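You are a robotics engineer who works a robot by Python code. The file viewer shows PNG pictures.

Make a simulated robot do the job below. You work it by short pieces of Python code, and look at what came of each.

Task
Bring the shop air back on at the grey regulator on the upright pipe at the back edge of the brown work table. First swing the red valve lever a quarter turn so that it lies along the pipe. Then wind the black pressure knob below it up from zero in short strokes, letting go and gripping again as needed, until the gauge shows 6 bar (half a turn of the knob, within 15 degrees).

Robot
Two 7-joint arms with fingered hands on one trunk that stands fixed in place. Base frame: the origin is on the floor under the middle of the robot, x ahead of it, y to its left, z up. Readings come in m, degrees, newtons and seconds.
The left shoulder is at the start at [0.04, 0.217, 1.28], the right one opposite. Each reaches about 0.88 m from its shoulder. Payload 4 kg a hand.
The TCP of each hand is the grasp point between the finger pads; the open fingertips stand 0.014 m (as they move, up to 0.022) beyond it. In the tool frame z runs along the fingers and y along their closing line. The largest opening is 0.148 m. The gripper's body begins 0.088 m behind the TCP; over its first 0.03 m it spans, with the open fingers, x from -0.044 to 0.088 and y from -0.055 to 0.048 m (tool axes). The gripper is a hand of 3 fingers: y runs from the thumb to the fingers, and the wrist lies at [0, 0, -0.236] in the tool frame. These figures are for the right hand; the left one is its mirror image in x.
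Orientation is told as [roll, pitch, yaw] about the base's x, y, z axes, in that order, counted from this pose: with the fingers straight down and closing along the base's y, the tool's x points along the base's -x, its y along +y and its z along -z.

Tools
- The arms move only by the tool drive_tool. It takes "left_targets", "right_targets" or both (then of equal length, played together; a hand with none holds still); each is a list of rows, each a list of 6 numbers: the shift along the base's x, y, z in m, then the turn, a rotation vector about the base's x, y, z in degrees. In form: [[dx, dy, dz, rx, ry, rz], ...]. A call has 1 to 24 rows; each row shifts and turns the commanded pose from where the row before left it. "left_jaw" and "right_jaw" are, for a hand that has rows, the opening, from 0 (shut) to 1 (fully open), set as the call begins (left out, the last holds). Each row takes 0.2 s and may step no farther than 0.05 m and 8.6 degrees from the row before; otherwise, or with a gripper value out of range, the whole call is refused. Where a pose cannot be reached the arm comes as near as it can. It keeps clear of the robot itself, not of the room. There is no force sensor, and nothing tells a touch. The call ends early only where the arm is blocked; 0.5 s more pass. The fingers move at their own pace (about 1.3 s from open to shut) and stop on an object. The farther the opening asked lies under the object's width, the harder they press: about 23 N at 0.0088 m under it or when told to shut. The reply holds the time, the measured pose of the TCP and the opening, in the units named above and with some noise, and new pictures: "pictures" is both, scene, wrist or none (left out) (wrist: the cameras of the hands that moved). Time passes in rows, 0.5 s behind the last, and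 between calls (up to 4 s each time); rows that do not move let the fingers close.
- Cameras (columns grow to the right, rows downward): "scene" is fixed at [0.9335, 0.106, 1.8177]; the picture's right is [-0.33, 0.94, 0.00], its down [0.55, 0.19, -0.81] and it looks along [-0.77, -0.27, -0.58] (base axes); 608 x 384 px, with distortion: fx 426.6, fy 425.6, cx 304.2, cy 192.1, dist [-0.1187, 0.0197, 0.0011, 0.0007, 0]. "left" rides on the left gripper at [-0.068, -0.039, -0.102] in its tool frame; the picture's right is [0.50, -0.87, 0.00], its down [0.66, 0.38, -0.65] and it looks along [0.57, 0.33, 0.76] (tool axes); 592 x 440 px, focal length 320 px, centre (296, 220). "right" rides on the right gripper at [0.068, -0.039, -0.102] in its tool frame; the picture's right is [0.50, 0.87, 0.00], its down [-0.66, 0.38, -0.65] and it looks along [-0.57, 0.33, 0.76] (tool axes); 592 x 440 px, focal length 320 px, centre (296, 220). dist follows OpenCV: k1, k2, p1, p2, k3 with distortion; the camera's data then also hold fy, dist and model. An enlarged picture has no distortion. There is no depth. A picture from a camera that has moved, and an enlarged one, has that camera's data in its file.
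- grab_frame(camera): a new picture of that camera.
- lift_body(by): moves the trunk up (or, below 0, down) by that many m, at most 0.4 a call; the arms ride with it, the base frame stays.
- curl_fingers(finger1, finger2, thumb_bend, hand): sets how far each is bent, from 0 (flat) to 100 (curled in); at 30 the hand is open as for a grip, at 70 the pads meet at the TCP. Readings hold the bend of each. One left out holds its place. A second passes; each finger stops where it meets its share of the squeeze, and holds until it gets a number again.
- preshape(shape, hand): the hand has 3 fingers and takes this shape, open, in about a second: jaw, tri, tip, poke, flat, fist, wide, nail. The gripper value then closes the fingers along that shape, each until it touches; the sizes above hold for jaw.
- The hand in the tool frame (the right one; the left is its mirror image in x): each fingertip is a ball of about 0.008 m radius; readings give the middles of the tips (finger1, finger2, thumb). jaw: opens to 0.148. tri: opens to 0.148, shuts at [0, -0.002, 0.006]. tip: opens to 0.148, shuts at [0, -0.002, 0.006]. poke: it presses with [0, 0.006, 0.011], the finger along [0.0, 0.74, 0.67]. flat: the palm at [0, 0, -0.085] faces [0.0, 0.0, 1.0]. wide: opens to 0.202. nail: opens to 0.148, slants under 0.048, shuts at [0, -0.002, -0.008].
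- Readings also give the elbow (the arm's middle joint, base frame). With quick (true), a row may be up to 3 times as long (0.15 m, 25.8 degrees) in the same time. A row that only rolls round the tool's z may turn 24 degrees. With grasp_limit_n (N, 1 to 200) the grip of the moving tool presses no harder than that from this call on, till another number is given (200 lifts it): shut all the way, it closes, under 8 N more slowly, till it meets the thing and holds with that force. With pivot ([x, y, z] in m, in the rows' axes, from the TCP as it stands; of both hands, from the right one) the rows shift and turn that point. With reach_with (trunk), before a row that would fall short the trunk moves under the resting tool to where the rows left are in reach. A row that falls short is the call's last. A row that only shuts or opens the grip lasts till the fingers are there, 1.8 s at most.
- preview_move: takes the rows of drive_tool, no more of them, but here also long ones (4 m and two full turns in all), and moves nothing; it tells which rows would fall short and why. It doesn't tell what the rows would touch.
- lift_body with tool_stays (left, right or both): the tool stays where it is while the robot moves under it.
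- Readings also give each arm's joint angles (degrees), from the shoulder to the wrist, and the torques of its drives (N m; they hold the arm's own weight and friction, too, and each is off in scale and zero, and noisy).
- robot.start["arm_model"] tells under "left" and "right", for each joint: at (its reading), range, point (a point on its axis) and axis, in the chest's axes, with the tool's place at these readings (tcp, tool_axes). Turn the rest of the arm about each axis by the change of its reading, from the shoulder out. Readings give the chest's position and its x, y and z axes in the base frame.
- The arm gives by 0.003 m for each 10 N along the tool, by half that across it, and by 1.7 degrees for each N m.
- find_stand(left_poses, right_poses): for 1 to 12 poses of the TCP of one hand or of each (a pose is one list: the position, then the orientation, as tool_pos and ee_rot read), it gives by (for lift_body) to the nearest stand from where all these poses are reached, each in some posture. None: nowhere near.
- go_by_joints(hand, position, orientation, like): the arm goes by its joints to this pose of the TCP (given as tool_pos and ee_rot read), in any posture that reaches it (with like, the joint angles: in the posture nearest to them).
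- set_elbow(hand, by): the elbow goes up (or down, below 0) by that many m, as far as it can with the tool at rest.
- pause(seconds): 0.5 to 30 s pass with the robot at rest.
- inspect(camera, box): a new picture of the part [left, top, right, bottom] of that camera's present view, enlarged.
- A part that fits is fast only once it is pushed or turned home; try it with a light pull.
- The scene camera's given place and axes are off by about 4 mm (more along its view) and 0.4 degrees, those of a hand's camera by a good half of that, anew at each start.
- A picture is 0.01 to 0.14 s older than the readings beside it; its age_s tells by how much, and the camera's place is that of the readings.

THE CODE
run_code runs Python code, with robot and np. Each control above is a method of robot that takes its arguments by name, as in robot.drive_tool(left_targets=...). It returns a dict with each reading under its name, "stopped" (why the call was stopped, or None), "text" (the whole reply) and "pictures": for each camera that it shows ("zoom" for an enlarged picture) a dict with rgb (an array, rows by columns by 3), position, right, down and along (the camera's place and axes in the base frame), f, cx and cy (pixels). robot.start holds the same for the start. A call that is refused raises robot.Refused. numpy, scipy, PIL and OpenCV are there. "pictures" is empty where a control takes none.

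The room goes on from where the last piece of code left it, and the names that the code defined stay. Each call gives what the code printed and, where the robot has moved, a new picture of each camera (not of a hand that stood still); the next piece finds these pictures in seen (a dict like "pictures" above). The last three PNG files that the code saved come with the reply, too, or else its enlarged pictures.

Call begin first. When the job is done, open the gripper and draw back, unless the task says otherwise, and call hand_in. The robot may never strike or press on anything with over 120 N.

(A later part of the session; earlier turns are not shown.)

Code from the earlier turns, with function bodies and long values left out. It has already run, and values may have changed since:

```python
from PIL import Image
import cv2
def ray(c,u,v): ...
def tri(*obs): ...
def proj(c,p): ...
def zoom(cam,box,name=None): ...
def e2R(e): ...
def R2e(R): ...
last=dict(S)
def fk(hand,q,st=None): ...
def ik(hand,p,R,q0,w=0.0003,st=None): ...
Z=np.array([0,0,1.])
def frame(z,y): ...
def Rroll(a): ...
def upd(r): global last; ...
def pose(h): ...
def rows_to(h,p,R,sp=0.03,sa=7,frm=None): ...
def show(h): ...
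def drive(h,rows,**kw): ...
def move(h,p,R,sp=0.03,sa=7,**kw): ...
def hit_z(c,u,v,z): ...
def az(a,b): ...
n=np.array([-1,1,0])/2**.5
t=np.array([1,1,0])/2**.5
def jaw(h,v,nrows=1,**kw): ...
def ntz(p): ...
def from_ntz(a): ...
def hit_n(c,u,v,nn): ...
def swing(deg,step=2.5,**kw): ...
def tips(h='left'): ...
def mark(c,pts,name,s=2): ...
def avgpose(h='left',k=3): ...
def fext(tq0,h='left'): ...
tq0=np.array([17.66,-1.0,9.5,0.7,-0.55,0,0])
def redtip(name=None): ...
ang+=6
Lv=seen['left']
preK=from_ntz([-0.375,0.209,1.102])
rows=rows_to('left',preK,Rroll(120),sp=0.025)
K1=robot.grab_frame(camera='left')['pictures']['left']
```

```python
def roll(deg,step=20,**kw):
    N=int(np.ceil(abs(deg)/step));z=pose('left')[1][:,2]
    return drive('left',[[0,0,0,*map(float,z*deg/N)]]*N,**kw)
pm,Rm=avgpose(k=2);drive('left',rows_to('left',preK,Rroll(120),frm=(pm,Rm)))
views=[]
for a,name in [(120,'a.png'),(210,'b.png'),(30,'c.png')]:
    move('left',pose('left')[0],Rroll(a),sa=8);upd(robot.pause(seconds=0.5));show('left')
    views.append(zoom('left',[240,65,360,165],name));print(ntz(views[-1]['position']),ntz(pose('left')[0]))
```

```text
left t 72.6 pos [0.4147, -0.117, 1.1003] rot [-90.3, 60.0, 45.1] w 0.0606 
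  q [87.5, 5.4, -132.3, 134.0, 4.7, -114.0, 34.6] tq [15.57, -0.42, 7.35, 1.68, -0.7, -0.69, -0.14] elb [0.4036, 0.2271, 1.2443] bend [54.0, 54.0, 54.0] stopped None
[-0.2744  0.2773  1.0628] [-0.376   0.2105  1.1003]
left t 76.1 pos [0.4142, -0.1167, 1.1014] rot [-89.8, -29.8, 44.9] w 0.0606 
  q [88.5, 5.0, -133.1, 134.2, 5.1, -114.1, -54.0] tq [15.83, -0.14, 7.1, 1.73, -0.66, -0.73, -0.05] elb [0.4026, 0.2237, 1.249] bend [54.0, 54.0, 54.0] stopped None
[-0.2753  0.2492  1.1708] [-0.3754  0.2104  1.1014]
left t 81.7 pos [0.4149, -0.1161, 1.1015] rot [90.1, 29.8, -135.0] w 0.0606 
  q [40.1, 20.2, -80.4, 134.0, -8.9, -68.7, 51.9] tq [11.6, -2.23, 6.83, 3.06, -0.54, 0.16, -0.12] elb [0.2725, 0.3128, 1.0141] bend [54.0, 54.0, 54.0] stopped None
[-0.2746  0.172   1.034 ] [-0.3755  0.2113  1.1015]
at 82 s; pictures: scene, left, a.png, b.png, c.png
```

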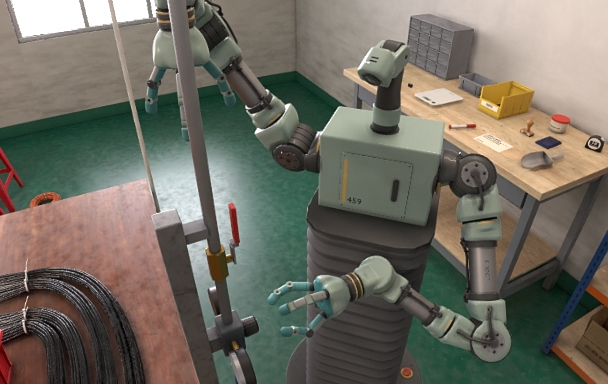

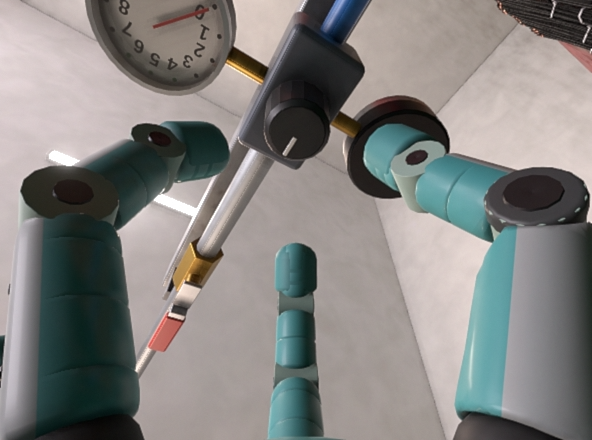

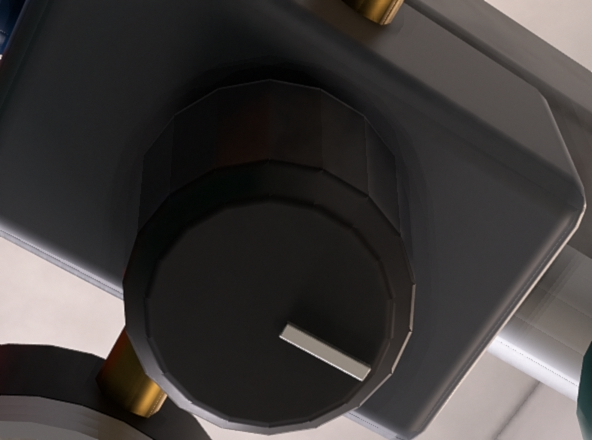

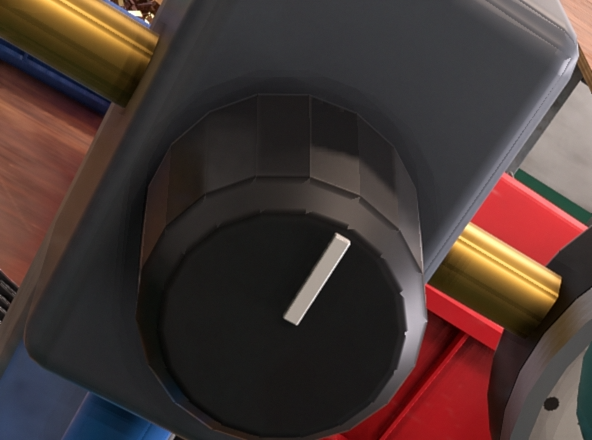

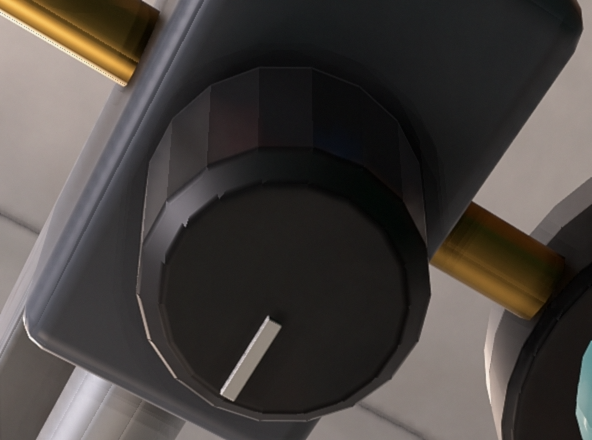

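```python
for nm,uv in [('inner',[(285,331),(290,321),(275,321)]),('outer',[(366,375),(343,239),(229,397)]),('centre',[(269,314),(282,325),(287,298)])]:
    p,e=tri(*[(c,*x) for c,x in zip(views,uv)]);print(nm,ntz(p),e)
nn=ntz(p)[0]
print([ntz(hit_n(c,*x,nn)) for c,x in zip(views,uv)])
print('dia',np.linalg.norm(hit_n(views[2],138,285,nn-0.003)-hit_n(views[2],430,290,nn-0.003)))
# base of knob: same radius point along -n
v=views[2];top=hit_n(v,285,147,nn-0.003)
for d in (0.02,0.025,0.03): print(d,proj(v,top-d*n))
```

```text
inner [-0.4321  0.2097  1.1032] [0.0005, 0.0011, 0.0013]
outer [-0.432   0.2097  1.1151] [0.0003, 0.0012, 0.0013]
centre [-0.4345  0.2098  1.101 ] [0.0005, 0.0013, 0.0015]
[array([-0.4345,  0.2098,  1.1015]), array([-0.4345,  0.2086,  1.1016]), array([-0.4345,  0.2109,  1.1   ])]
dia 0.03594105826728731
0.02 [285.0668  88.7586]
0.025 [285.0733  75.7198]
0.03 [285.0795  63.2149]
at 82 s; pictures: none, as the robot has not moved
```

```python
KN=from_ntz([-0.444,0.2098,1.101])
move('left',KN+0.035*n,Rroll(60),sp=0.012)
pm,Rm=avgpose(k=2);drive('left',rows_to('left',KN,Rroll(60),sp=0.01,frm=(pm,Rm)))
pm,Rm=avgpose(k=3);print(ntz(pm),R2e(Rm));show('left')
zoom('scene',[205,285,295,355],'a.png');zoom('right',[280,100,390,180],'b.png')
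```

```text
[-0.4443  0.213   1.1017] [  90.2   59.8 -134.8]
left t 87.0 pos [0.4648, -0.1635, 1.1016] rot [90.2, 59.8, -134.8] w 0.0606 
  q [53.6, 14.5, -88.6, 121.3, -9.4, -68.8, 36.5] tq [14.67, -2.8, 8.69, 2.58, -0.62, -0.06, -0.09] elb [0.3308, 0.276, 1.0698] bend [54.0, 54.0, 54.0] stopped None
at 87 s; pictures: scene, left, a.png, b.png
```

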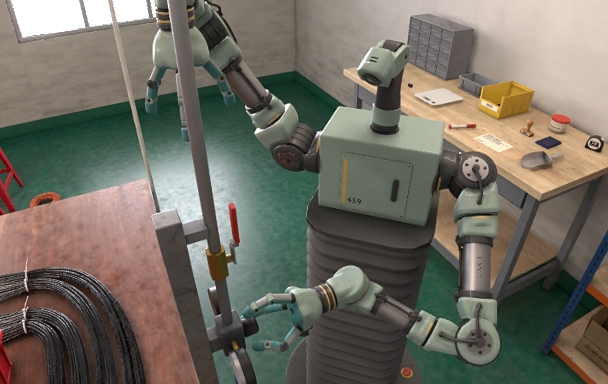

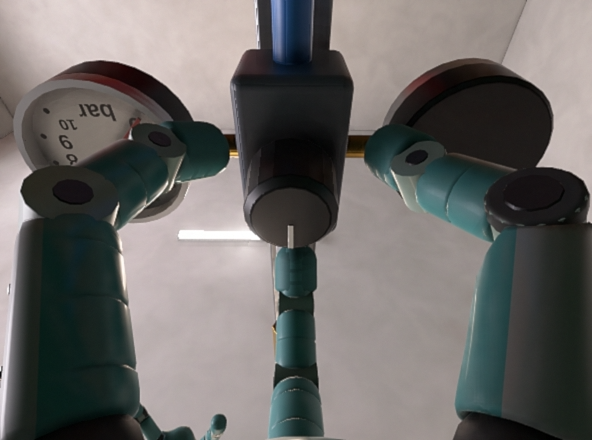

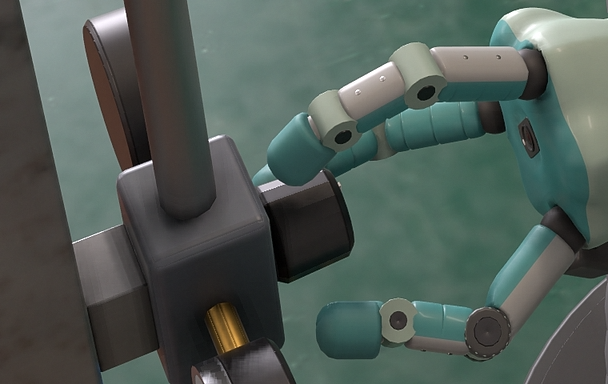

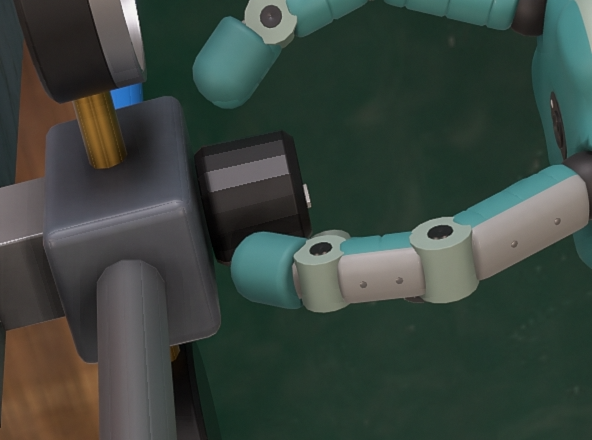

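```python
drive('left',[[*map(float,-0.0025*t-0.0005*Z),0,0,0]])
jaw('left',0.0,grasp_limit_n=20);upd(robot.pause(seconds=0.5));show('left');print(ntz(pose('left')[0]),last['left_fingertips'])
def markang(name=None,box=[240,150,360,270]):
    z=zoom('left',box,name);im=z['rgb'].astype(float)
    H,W=im.shape[:2];uu,vv=np.meshgrid(np.arange(W),np.arange(H))
    d=z['along']+((uu-z['cx'])/z['f'])[...,None]*z['right']+((vv-z['cy'])/z['f'])[...,None]*z['down']
    s=(-0.432-z['position']@n)/(d@n);P=z['position']+d*s[...,None]
    T=P@t-0.2098;Zz=P[...,2]-1.101;g=im.min(2)
    inside=np.hypot(T,Zz)<0.0145
    thr=(np.percentile(g[inside],99)+np.median(g[inside]))/2
    m=(np.hypot(T,Zz)<0.0175)&(g>thr)
    nl,lab,st,ce=cv2.connectedComponentsWithStats(m.astype(np.uint8))
    k=max(range(1,nl),key=lambda i:(inside&(lab==i)).sum());m=lab==k
    X=np.c_[-T[m],Zz[m]];c=X.mean(0);w,V=np.linalg.eigh(np.cov(X.T));a=V[:,1]*np.sign(V[:,1]@c)
    return round(float((np.degrees(np.arctan2(a[0],a[1]))+90)%360-90),1),c.round(4),np.sqrt(w*12).round(4)
print(markang('a.png'))
def turn(deg,step=5,**kw):
    N=int(np.ceil(abs(deg)/step))
    return drive('left',[[0,0,0,*map(float,-n*deg/N)]]*N,**kw)
turn(15,step=3);show('left');print(last['left_fingertips'],markang('b.png'))
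```

```text
left t 89.8 pos [0.463, -0.1659, 1.1013] rot [90.1, 59.7, -134.8] w 0.0344 
  q [53.4, 14.1, -88.6, 121.2, -9.4, -69.1, 36.4] tq [14.4, -4.13, 8.25, 3.23, -0.7, 0.16, -0.13] elb [0.3288, 0.2778, 1.0666] bend [62.0, 62.0, 61.0] stopped None
[-0.4447  0.2101  1.1013] [[-0.0197, 0.0121, 0.0053], [0.0199, 0.0117, 0.0048], [-0.0002, -0.0234, 0.0044]]
(-0.0, array([0.0002, 0.0086]), array([0.002 , 0.0119]))
left t 91.4 pos [0.463, -0.166, 1.1014] rot [89.8, 74.6, -135.0] w 0.0344 
  q [58.3, 13.9, -93.9, 121.2, -8.9, -72.9, 28.7] tq [17.14, -4.86, 10.18, 2.75, -1.26, -0.09, -0.24] elb [0.3473, 0.2745, 1.0892] bend [62.0, 62.0, 61.0] stopped None
[[-0.0197, 0.0121, 0.0053], [0.0199, 0.0117, 0.0048], [-0.0002, -0.0234, 0.0044]] (14.8, array([0.0018, 0.0069]), array([0.002 , 0.0117]))
at 91 s; pictures: scene, left, a.png, b.png
```

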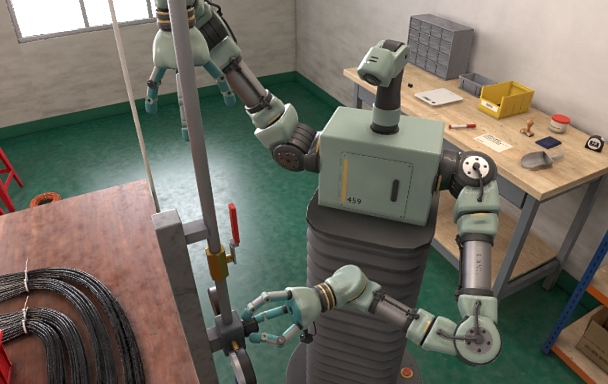

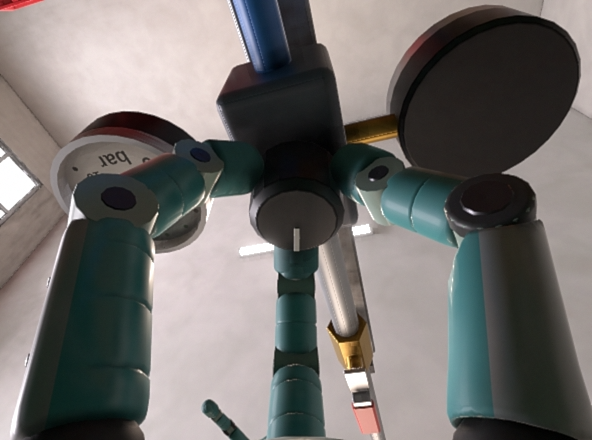

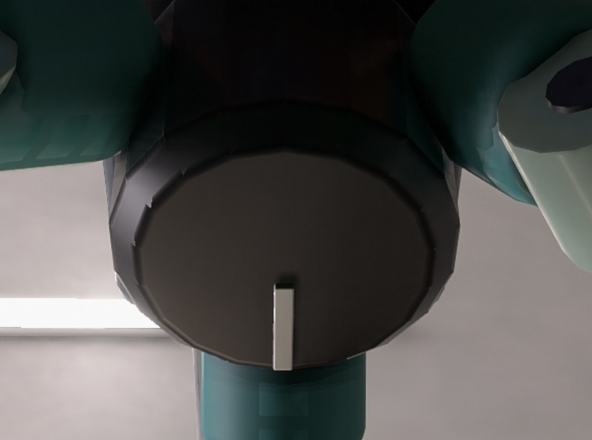

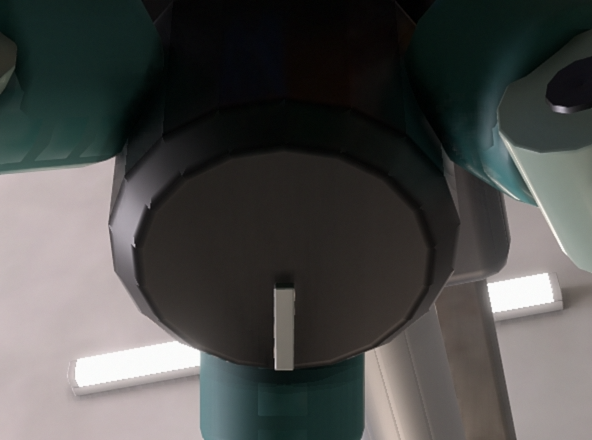

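```python
turn(45);show('left');print(ntz(pose('left')[0]),markang())
jaw('left',0.4);print(last['left_gripper_width'],markang('a.png'))
zoom('left',[180,160,320,290],'b.png')
```

```text
left t 93.7 pos [0.4628, -0.1659, 1.1007] rot [-90.2, 60.2, 45.1] w 0.0345 
  q [70.8, 11.5, -107.7, 121.4, -6.6, -83.0, 2.1] tq [17.77, -4.73, 10.36, 3.04, -1.53, -0.56, -0.22] elb [0.3796, 0.2627, 1.1519] bend [62.0, 62.0, 61.0] stopped None
[-0.4446  0.2099  1.1007] (60.5, array([0.0071, 0.0033]), array([0.0021, 0.0119]))
0.0599 (60.5, array([0.0077, 0.0051]), array([0.0021, 0.012 ]))
at 95 s; pictures: scene, left, a.png, b.png
```

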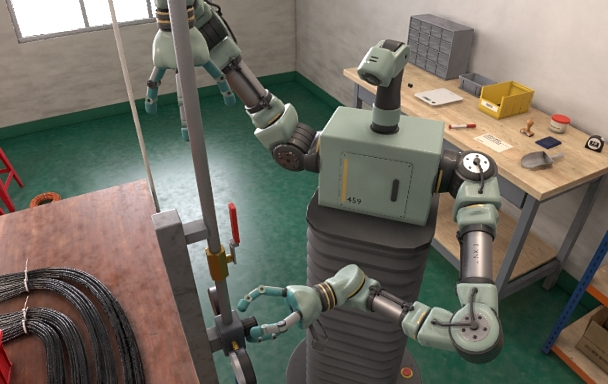

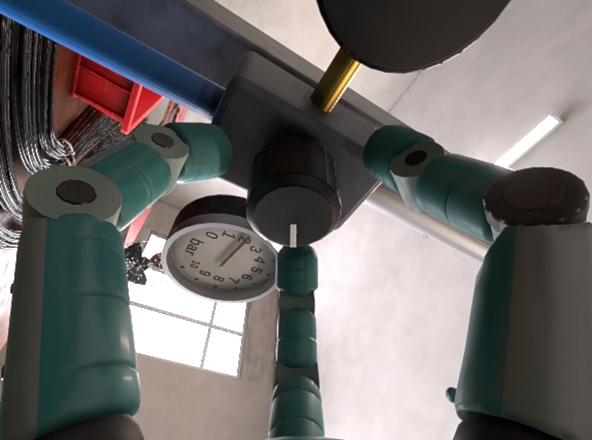

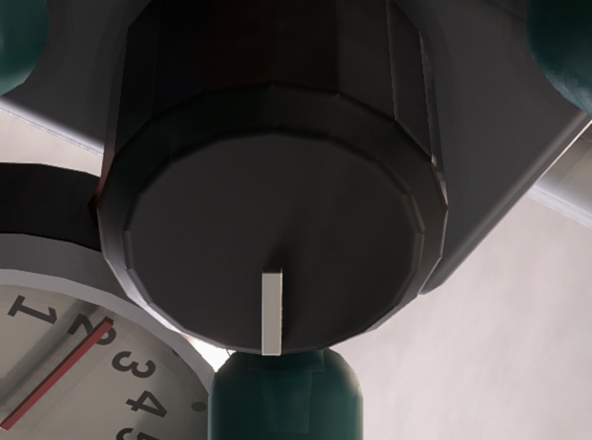

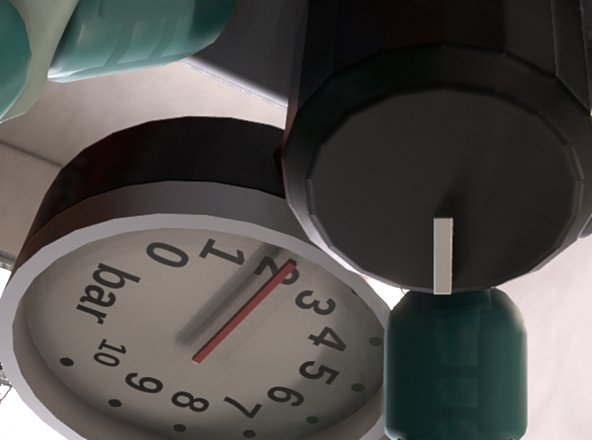

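```python
def regrip():
    turn(-60,step=7.5)
    pm,Rm=avgpose(k=2);d=KN-pm;print('off',ntz(d),markang())
    if np.linalg.norm(d)>0.0015: drive('left',[[*map(float,d*0.8),0,0,0]])
    jaw('left',0.0,grasp_limit_n=20);upd(robot.pause(seconds=0.5));print(last['left_gripper_width'],last['left_bend'],markang())
regrip()
turn(60);show('left');print(ntz(pose('left')[0]),markang())
jaw('left',0.4);print(last['left_gripper_width'],markang())
zoom('left',[150,180,310,310],'b.png')
```

```text
off [ 0.0001 -0.0013  0.0004] (60.2, array([0.0075, 0.0053]), array([0.0027, 0.0122]))
0.0345 [62.0, 62.0, 60.0] (60.3, array([0.0075, 0.0054]), array([0.0027, 0.0122]))
left t 103.4 pos [0.4624, -0.1663, 1.1008] rot [-90.3, 60.2, 44.9] w 0.0344 
  q [70.8, 11.4, -108.0, 121.1, -7.0, -82.9, 2.5] tq [17.96, -3.5, 10.58, 2.25, -1.62, -0.93, -0.26] elb [0.3792, 0.2607, 1.1518] bend [62.0, 62.0, 60.0] stopped None
[-0.4446  0.2094  1.1008] (132.1, array([ 0.0112, -0.0054]), array([0.0119, 0.0142]))
0.059 (76.5, array([ 0.0114, -0.0051]), array([0.0129, 0.0139]))
at 105 s; pictures: scene, b.png
```

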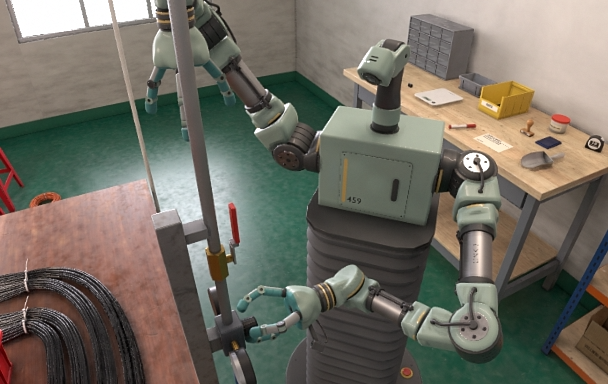

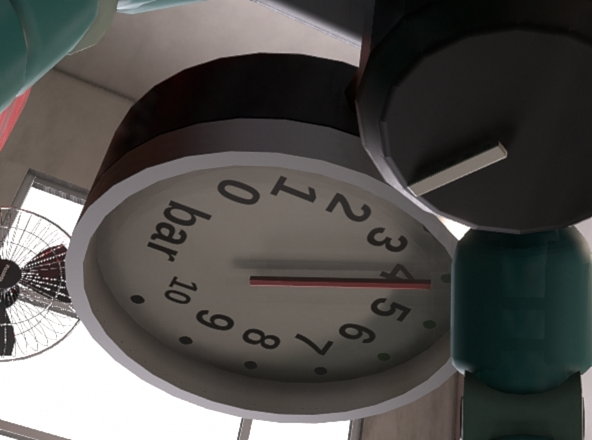

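```python
regrip()
turn(59.5);show('left');print(ntz(pose('left')[0]),markang())
jaw('left',0.4);print(last['left_gripper_width'],markang('a.png'))
zoom('left',[150,180,310,310],'b.png')
```

```text
off [-0.0006 -0.0004 -0.0011] (119.4, array([ 0.0077, -0.0029]), array([0.0019, 0.0124]))
0.0343 [61.0, 63.0, 60.0] (119.3, array([ 0.0076, -0.0028]), array([0.0019, 0.0123]))
left t 113.2 pos [0.4608, -0.1665, 1.1018] rot [-90.1, 60.8, 44.6] w 0.0338 
  q [71.5, 11.6, -108.2, 121.3, -6.7, -82.7, 3.3] tq [17.39, 1.82, 9.3, 1.12, -0.4, -1.37, -0.29] elb [0.3796, 0.2638, 1.156] bend [61.0, 63.0, 60.0] stopped None
[-0.4436  0.2081  1.1018] (176.5, array([-0.0001, -0.0083]), array([0.0018, 0.0118]))
0.0584 (176.6, array([ 0.0007, -0.0073]), array([0.002 , 0.0119]))
at 115 s; pictures: scene, a.png, b.png
```

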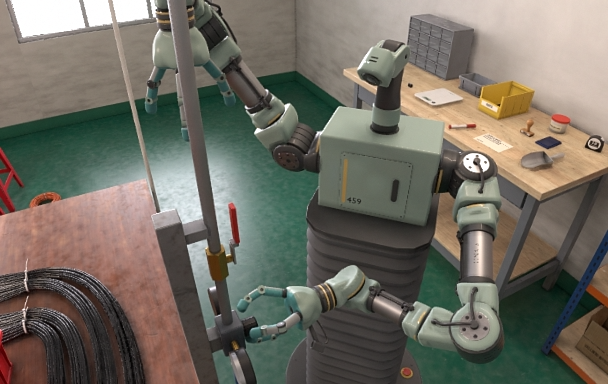

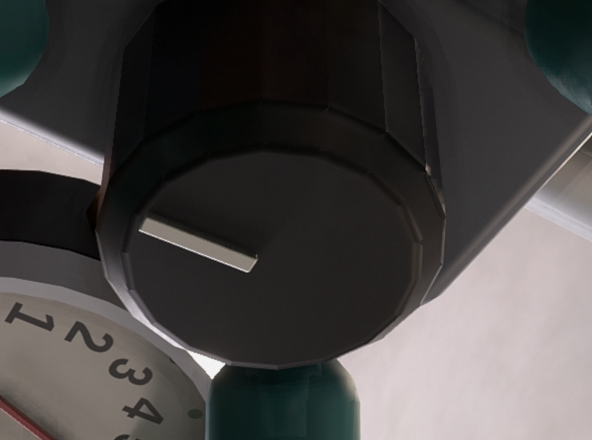

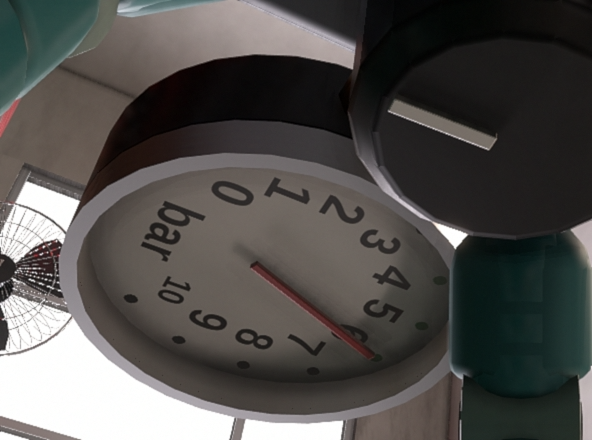

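```python
jaw('left',0.0,grasp_limit_n=20);upd(robot.pause(seconds=0.5));a0=markang();print(a0)
turn(3.5,step=2);print(markang())
jaw('left',0.42);print(last['left_gripper_width'],markang())
drive('left',[[*map(float,0.0175*n),0,0,0]]*4);show('left');print(ntz(pose('left')[0]))
jaw('left',1.0)
print(markang('a.png',box=[240,65,360,165]))
zg=zoom('left',[185,120,315,240],'b.png')
```

```text
(176.5, array([ 0.0007, -0.0074]), array([0.002 , 0.0119]))
(177.5, array([-0.0009, -0.0074]), array([0.0019, 0.0119]))
0.0625 (177.3, array([ 0.0019, -0.0079]), array([0.002, 0.012]))
left t 120.3 pos [0.4143, -0.1148, 1.1019] rot [-90.2, 56.9, 45.0] w 0.0619 
  q [68.6, 17.4, -111.3, 134.4, -7.6, -92.3, -1.5] tq [14.51, -1.21, 8.16, 2.18, -0.81, -0.31, -0.07] elb [0.3672, 0.297, 1.1402] bend [53.0, 53.0, 53.0] stopped None
[-0.3741  0.2118  1.1019]
(177.4, array([ 0.0004, -0.0075]), array([0.0021, 0.0121]))
at 122 s; pictures: scene, left, a.png, b.png
```

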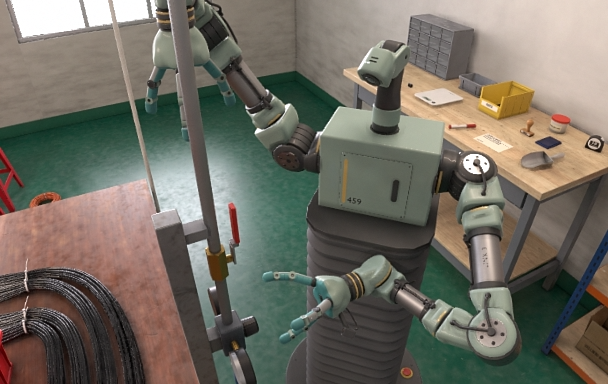

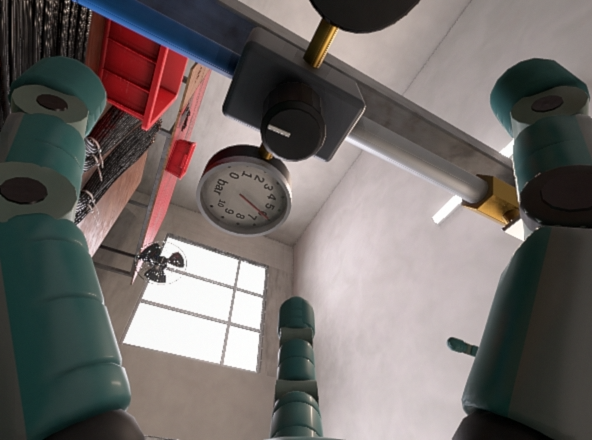

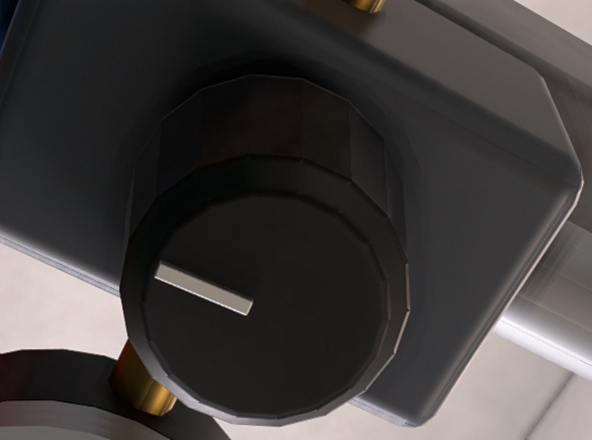

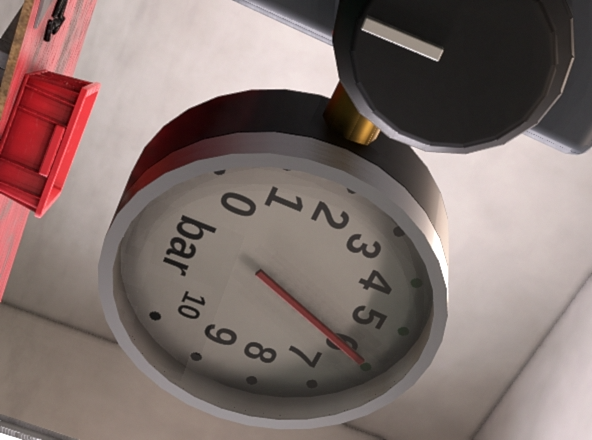

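```python
rows=rows_to('left',np.array([0.42,0.0,1.11]),pose('left')[1],sp=0.025)
print(robot.preview_move(left_targets=rows)['text'])
drive('left',rows);upd(robot.pause(seconds=5));show('left')
c=robot.grab_frame(camera='left')['pictures']['left']
u=proj(c,from_ntz([-0.46,0.165,1.101]));print(u)
zoom('left',[int(u[0]-55),int(u[1]-50),int(u[0]+55),int(u[1]+50)],'a.png')
zoom('scene',[160,180,320,384],'b.png')
```

```text
every row is in reach
left fingertips at the last pose, as now bent (base frame): [[0.426, -0.002, 1.027], [0.37, -0.056, 1.146], [0.47, 0.044, 1.154]]
left t 128.8 pos [0.418, 0.001, 1.1104] rot [-90.3, 56.9, 44.8] w 0.146 
  q [74.8, 38.6, -119.3, 143.6, -21.1, -80.5, 2.3] tq [13.27, 0.78, 7.15, 2.45, -0.67, -0.42, -0.16] elb [0.3279, 0.4259, 1.1844] bend [30.0, 30.0, 29.0] stopped None
[227.7357 190.8326]
at 129 s; pictures: scene, left, a.png, b.png
```

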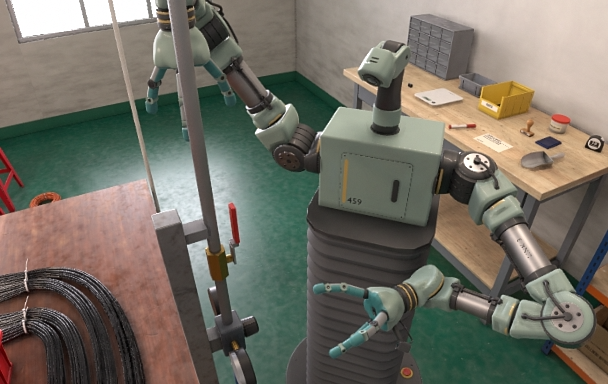

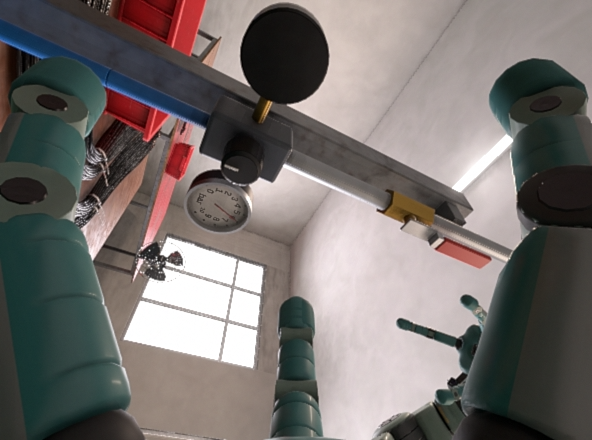

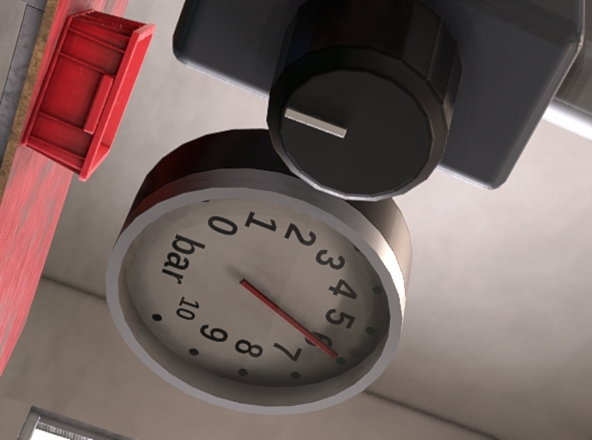

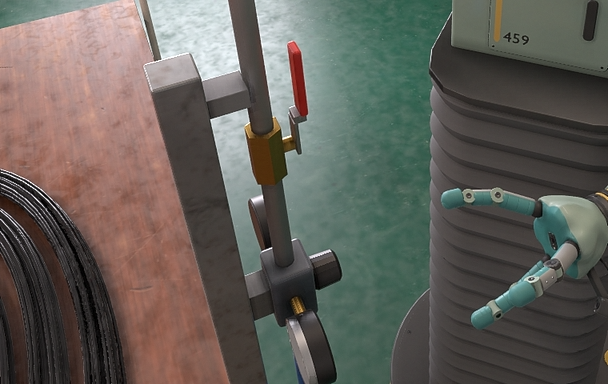

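Request:
hand_in()

```text
Handed in.
```

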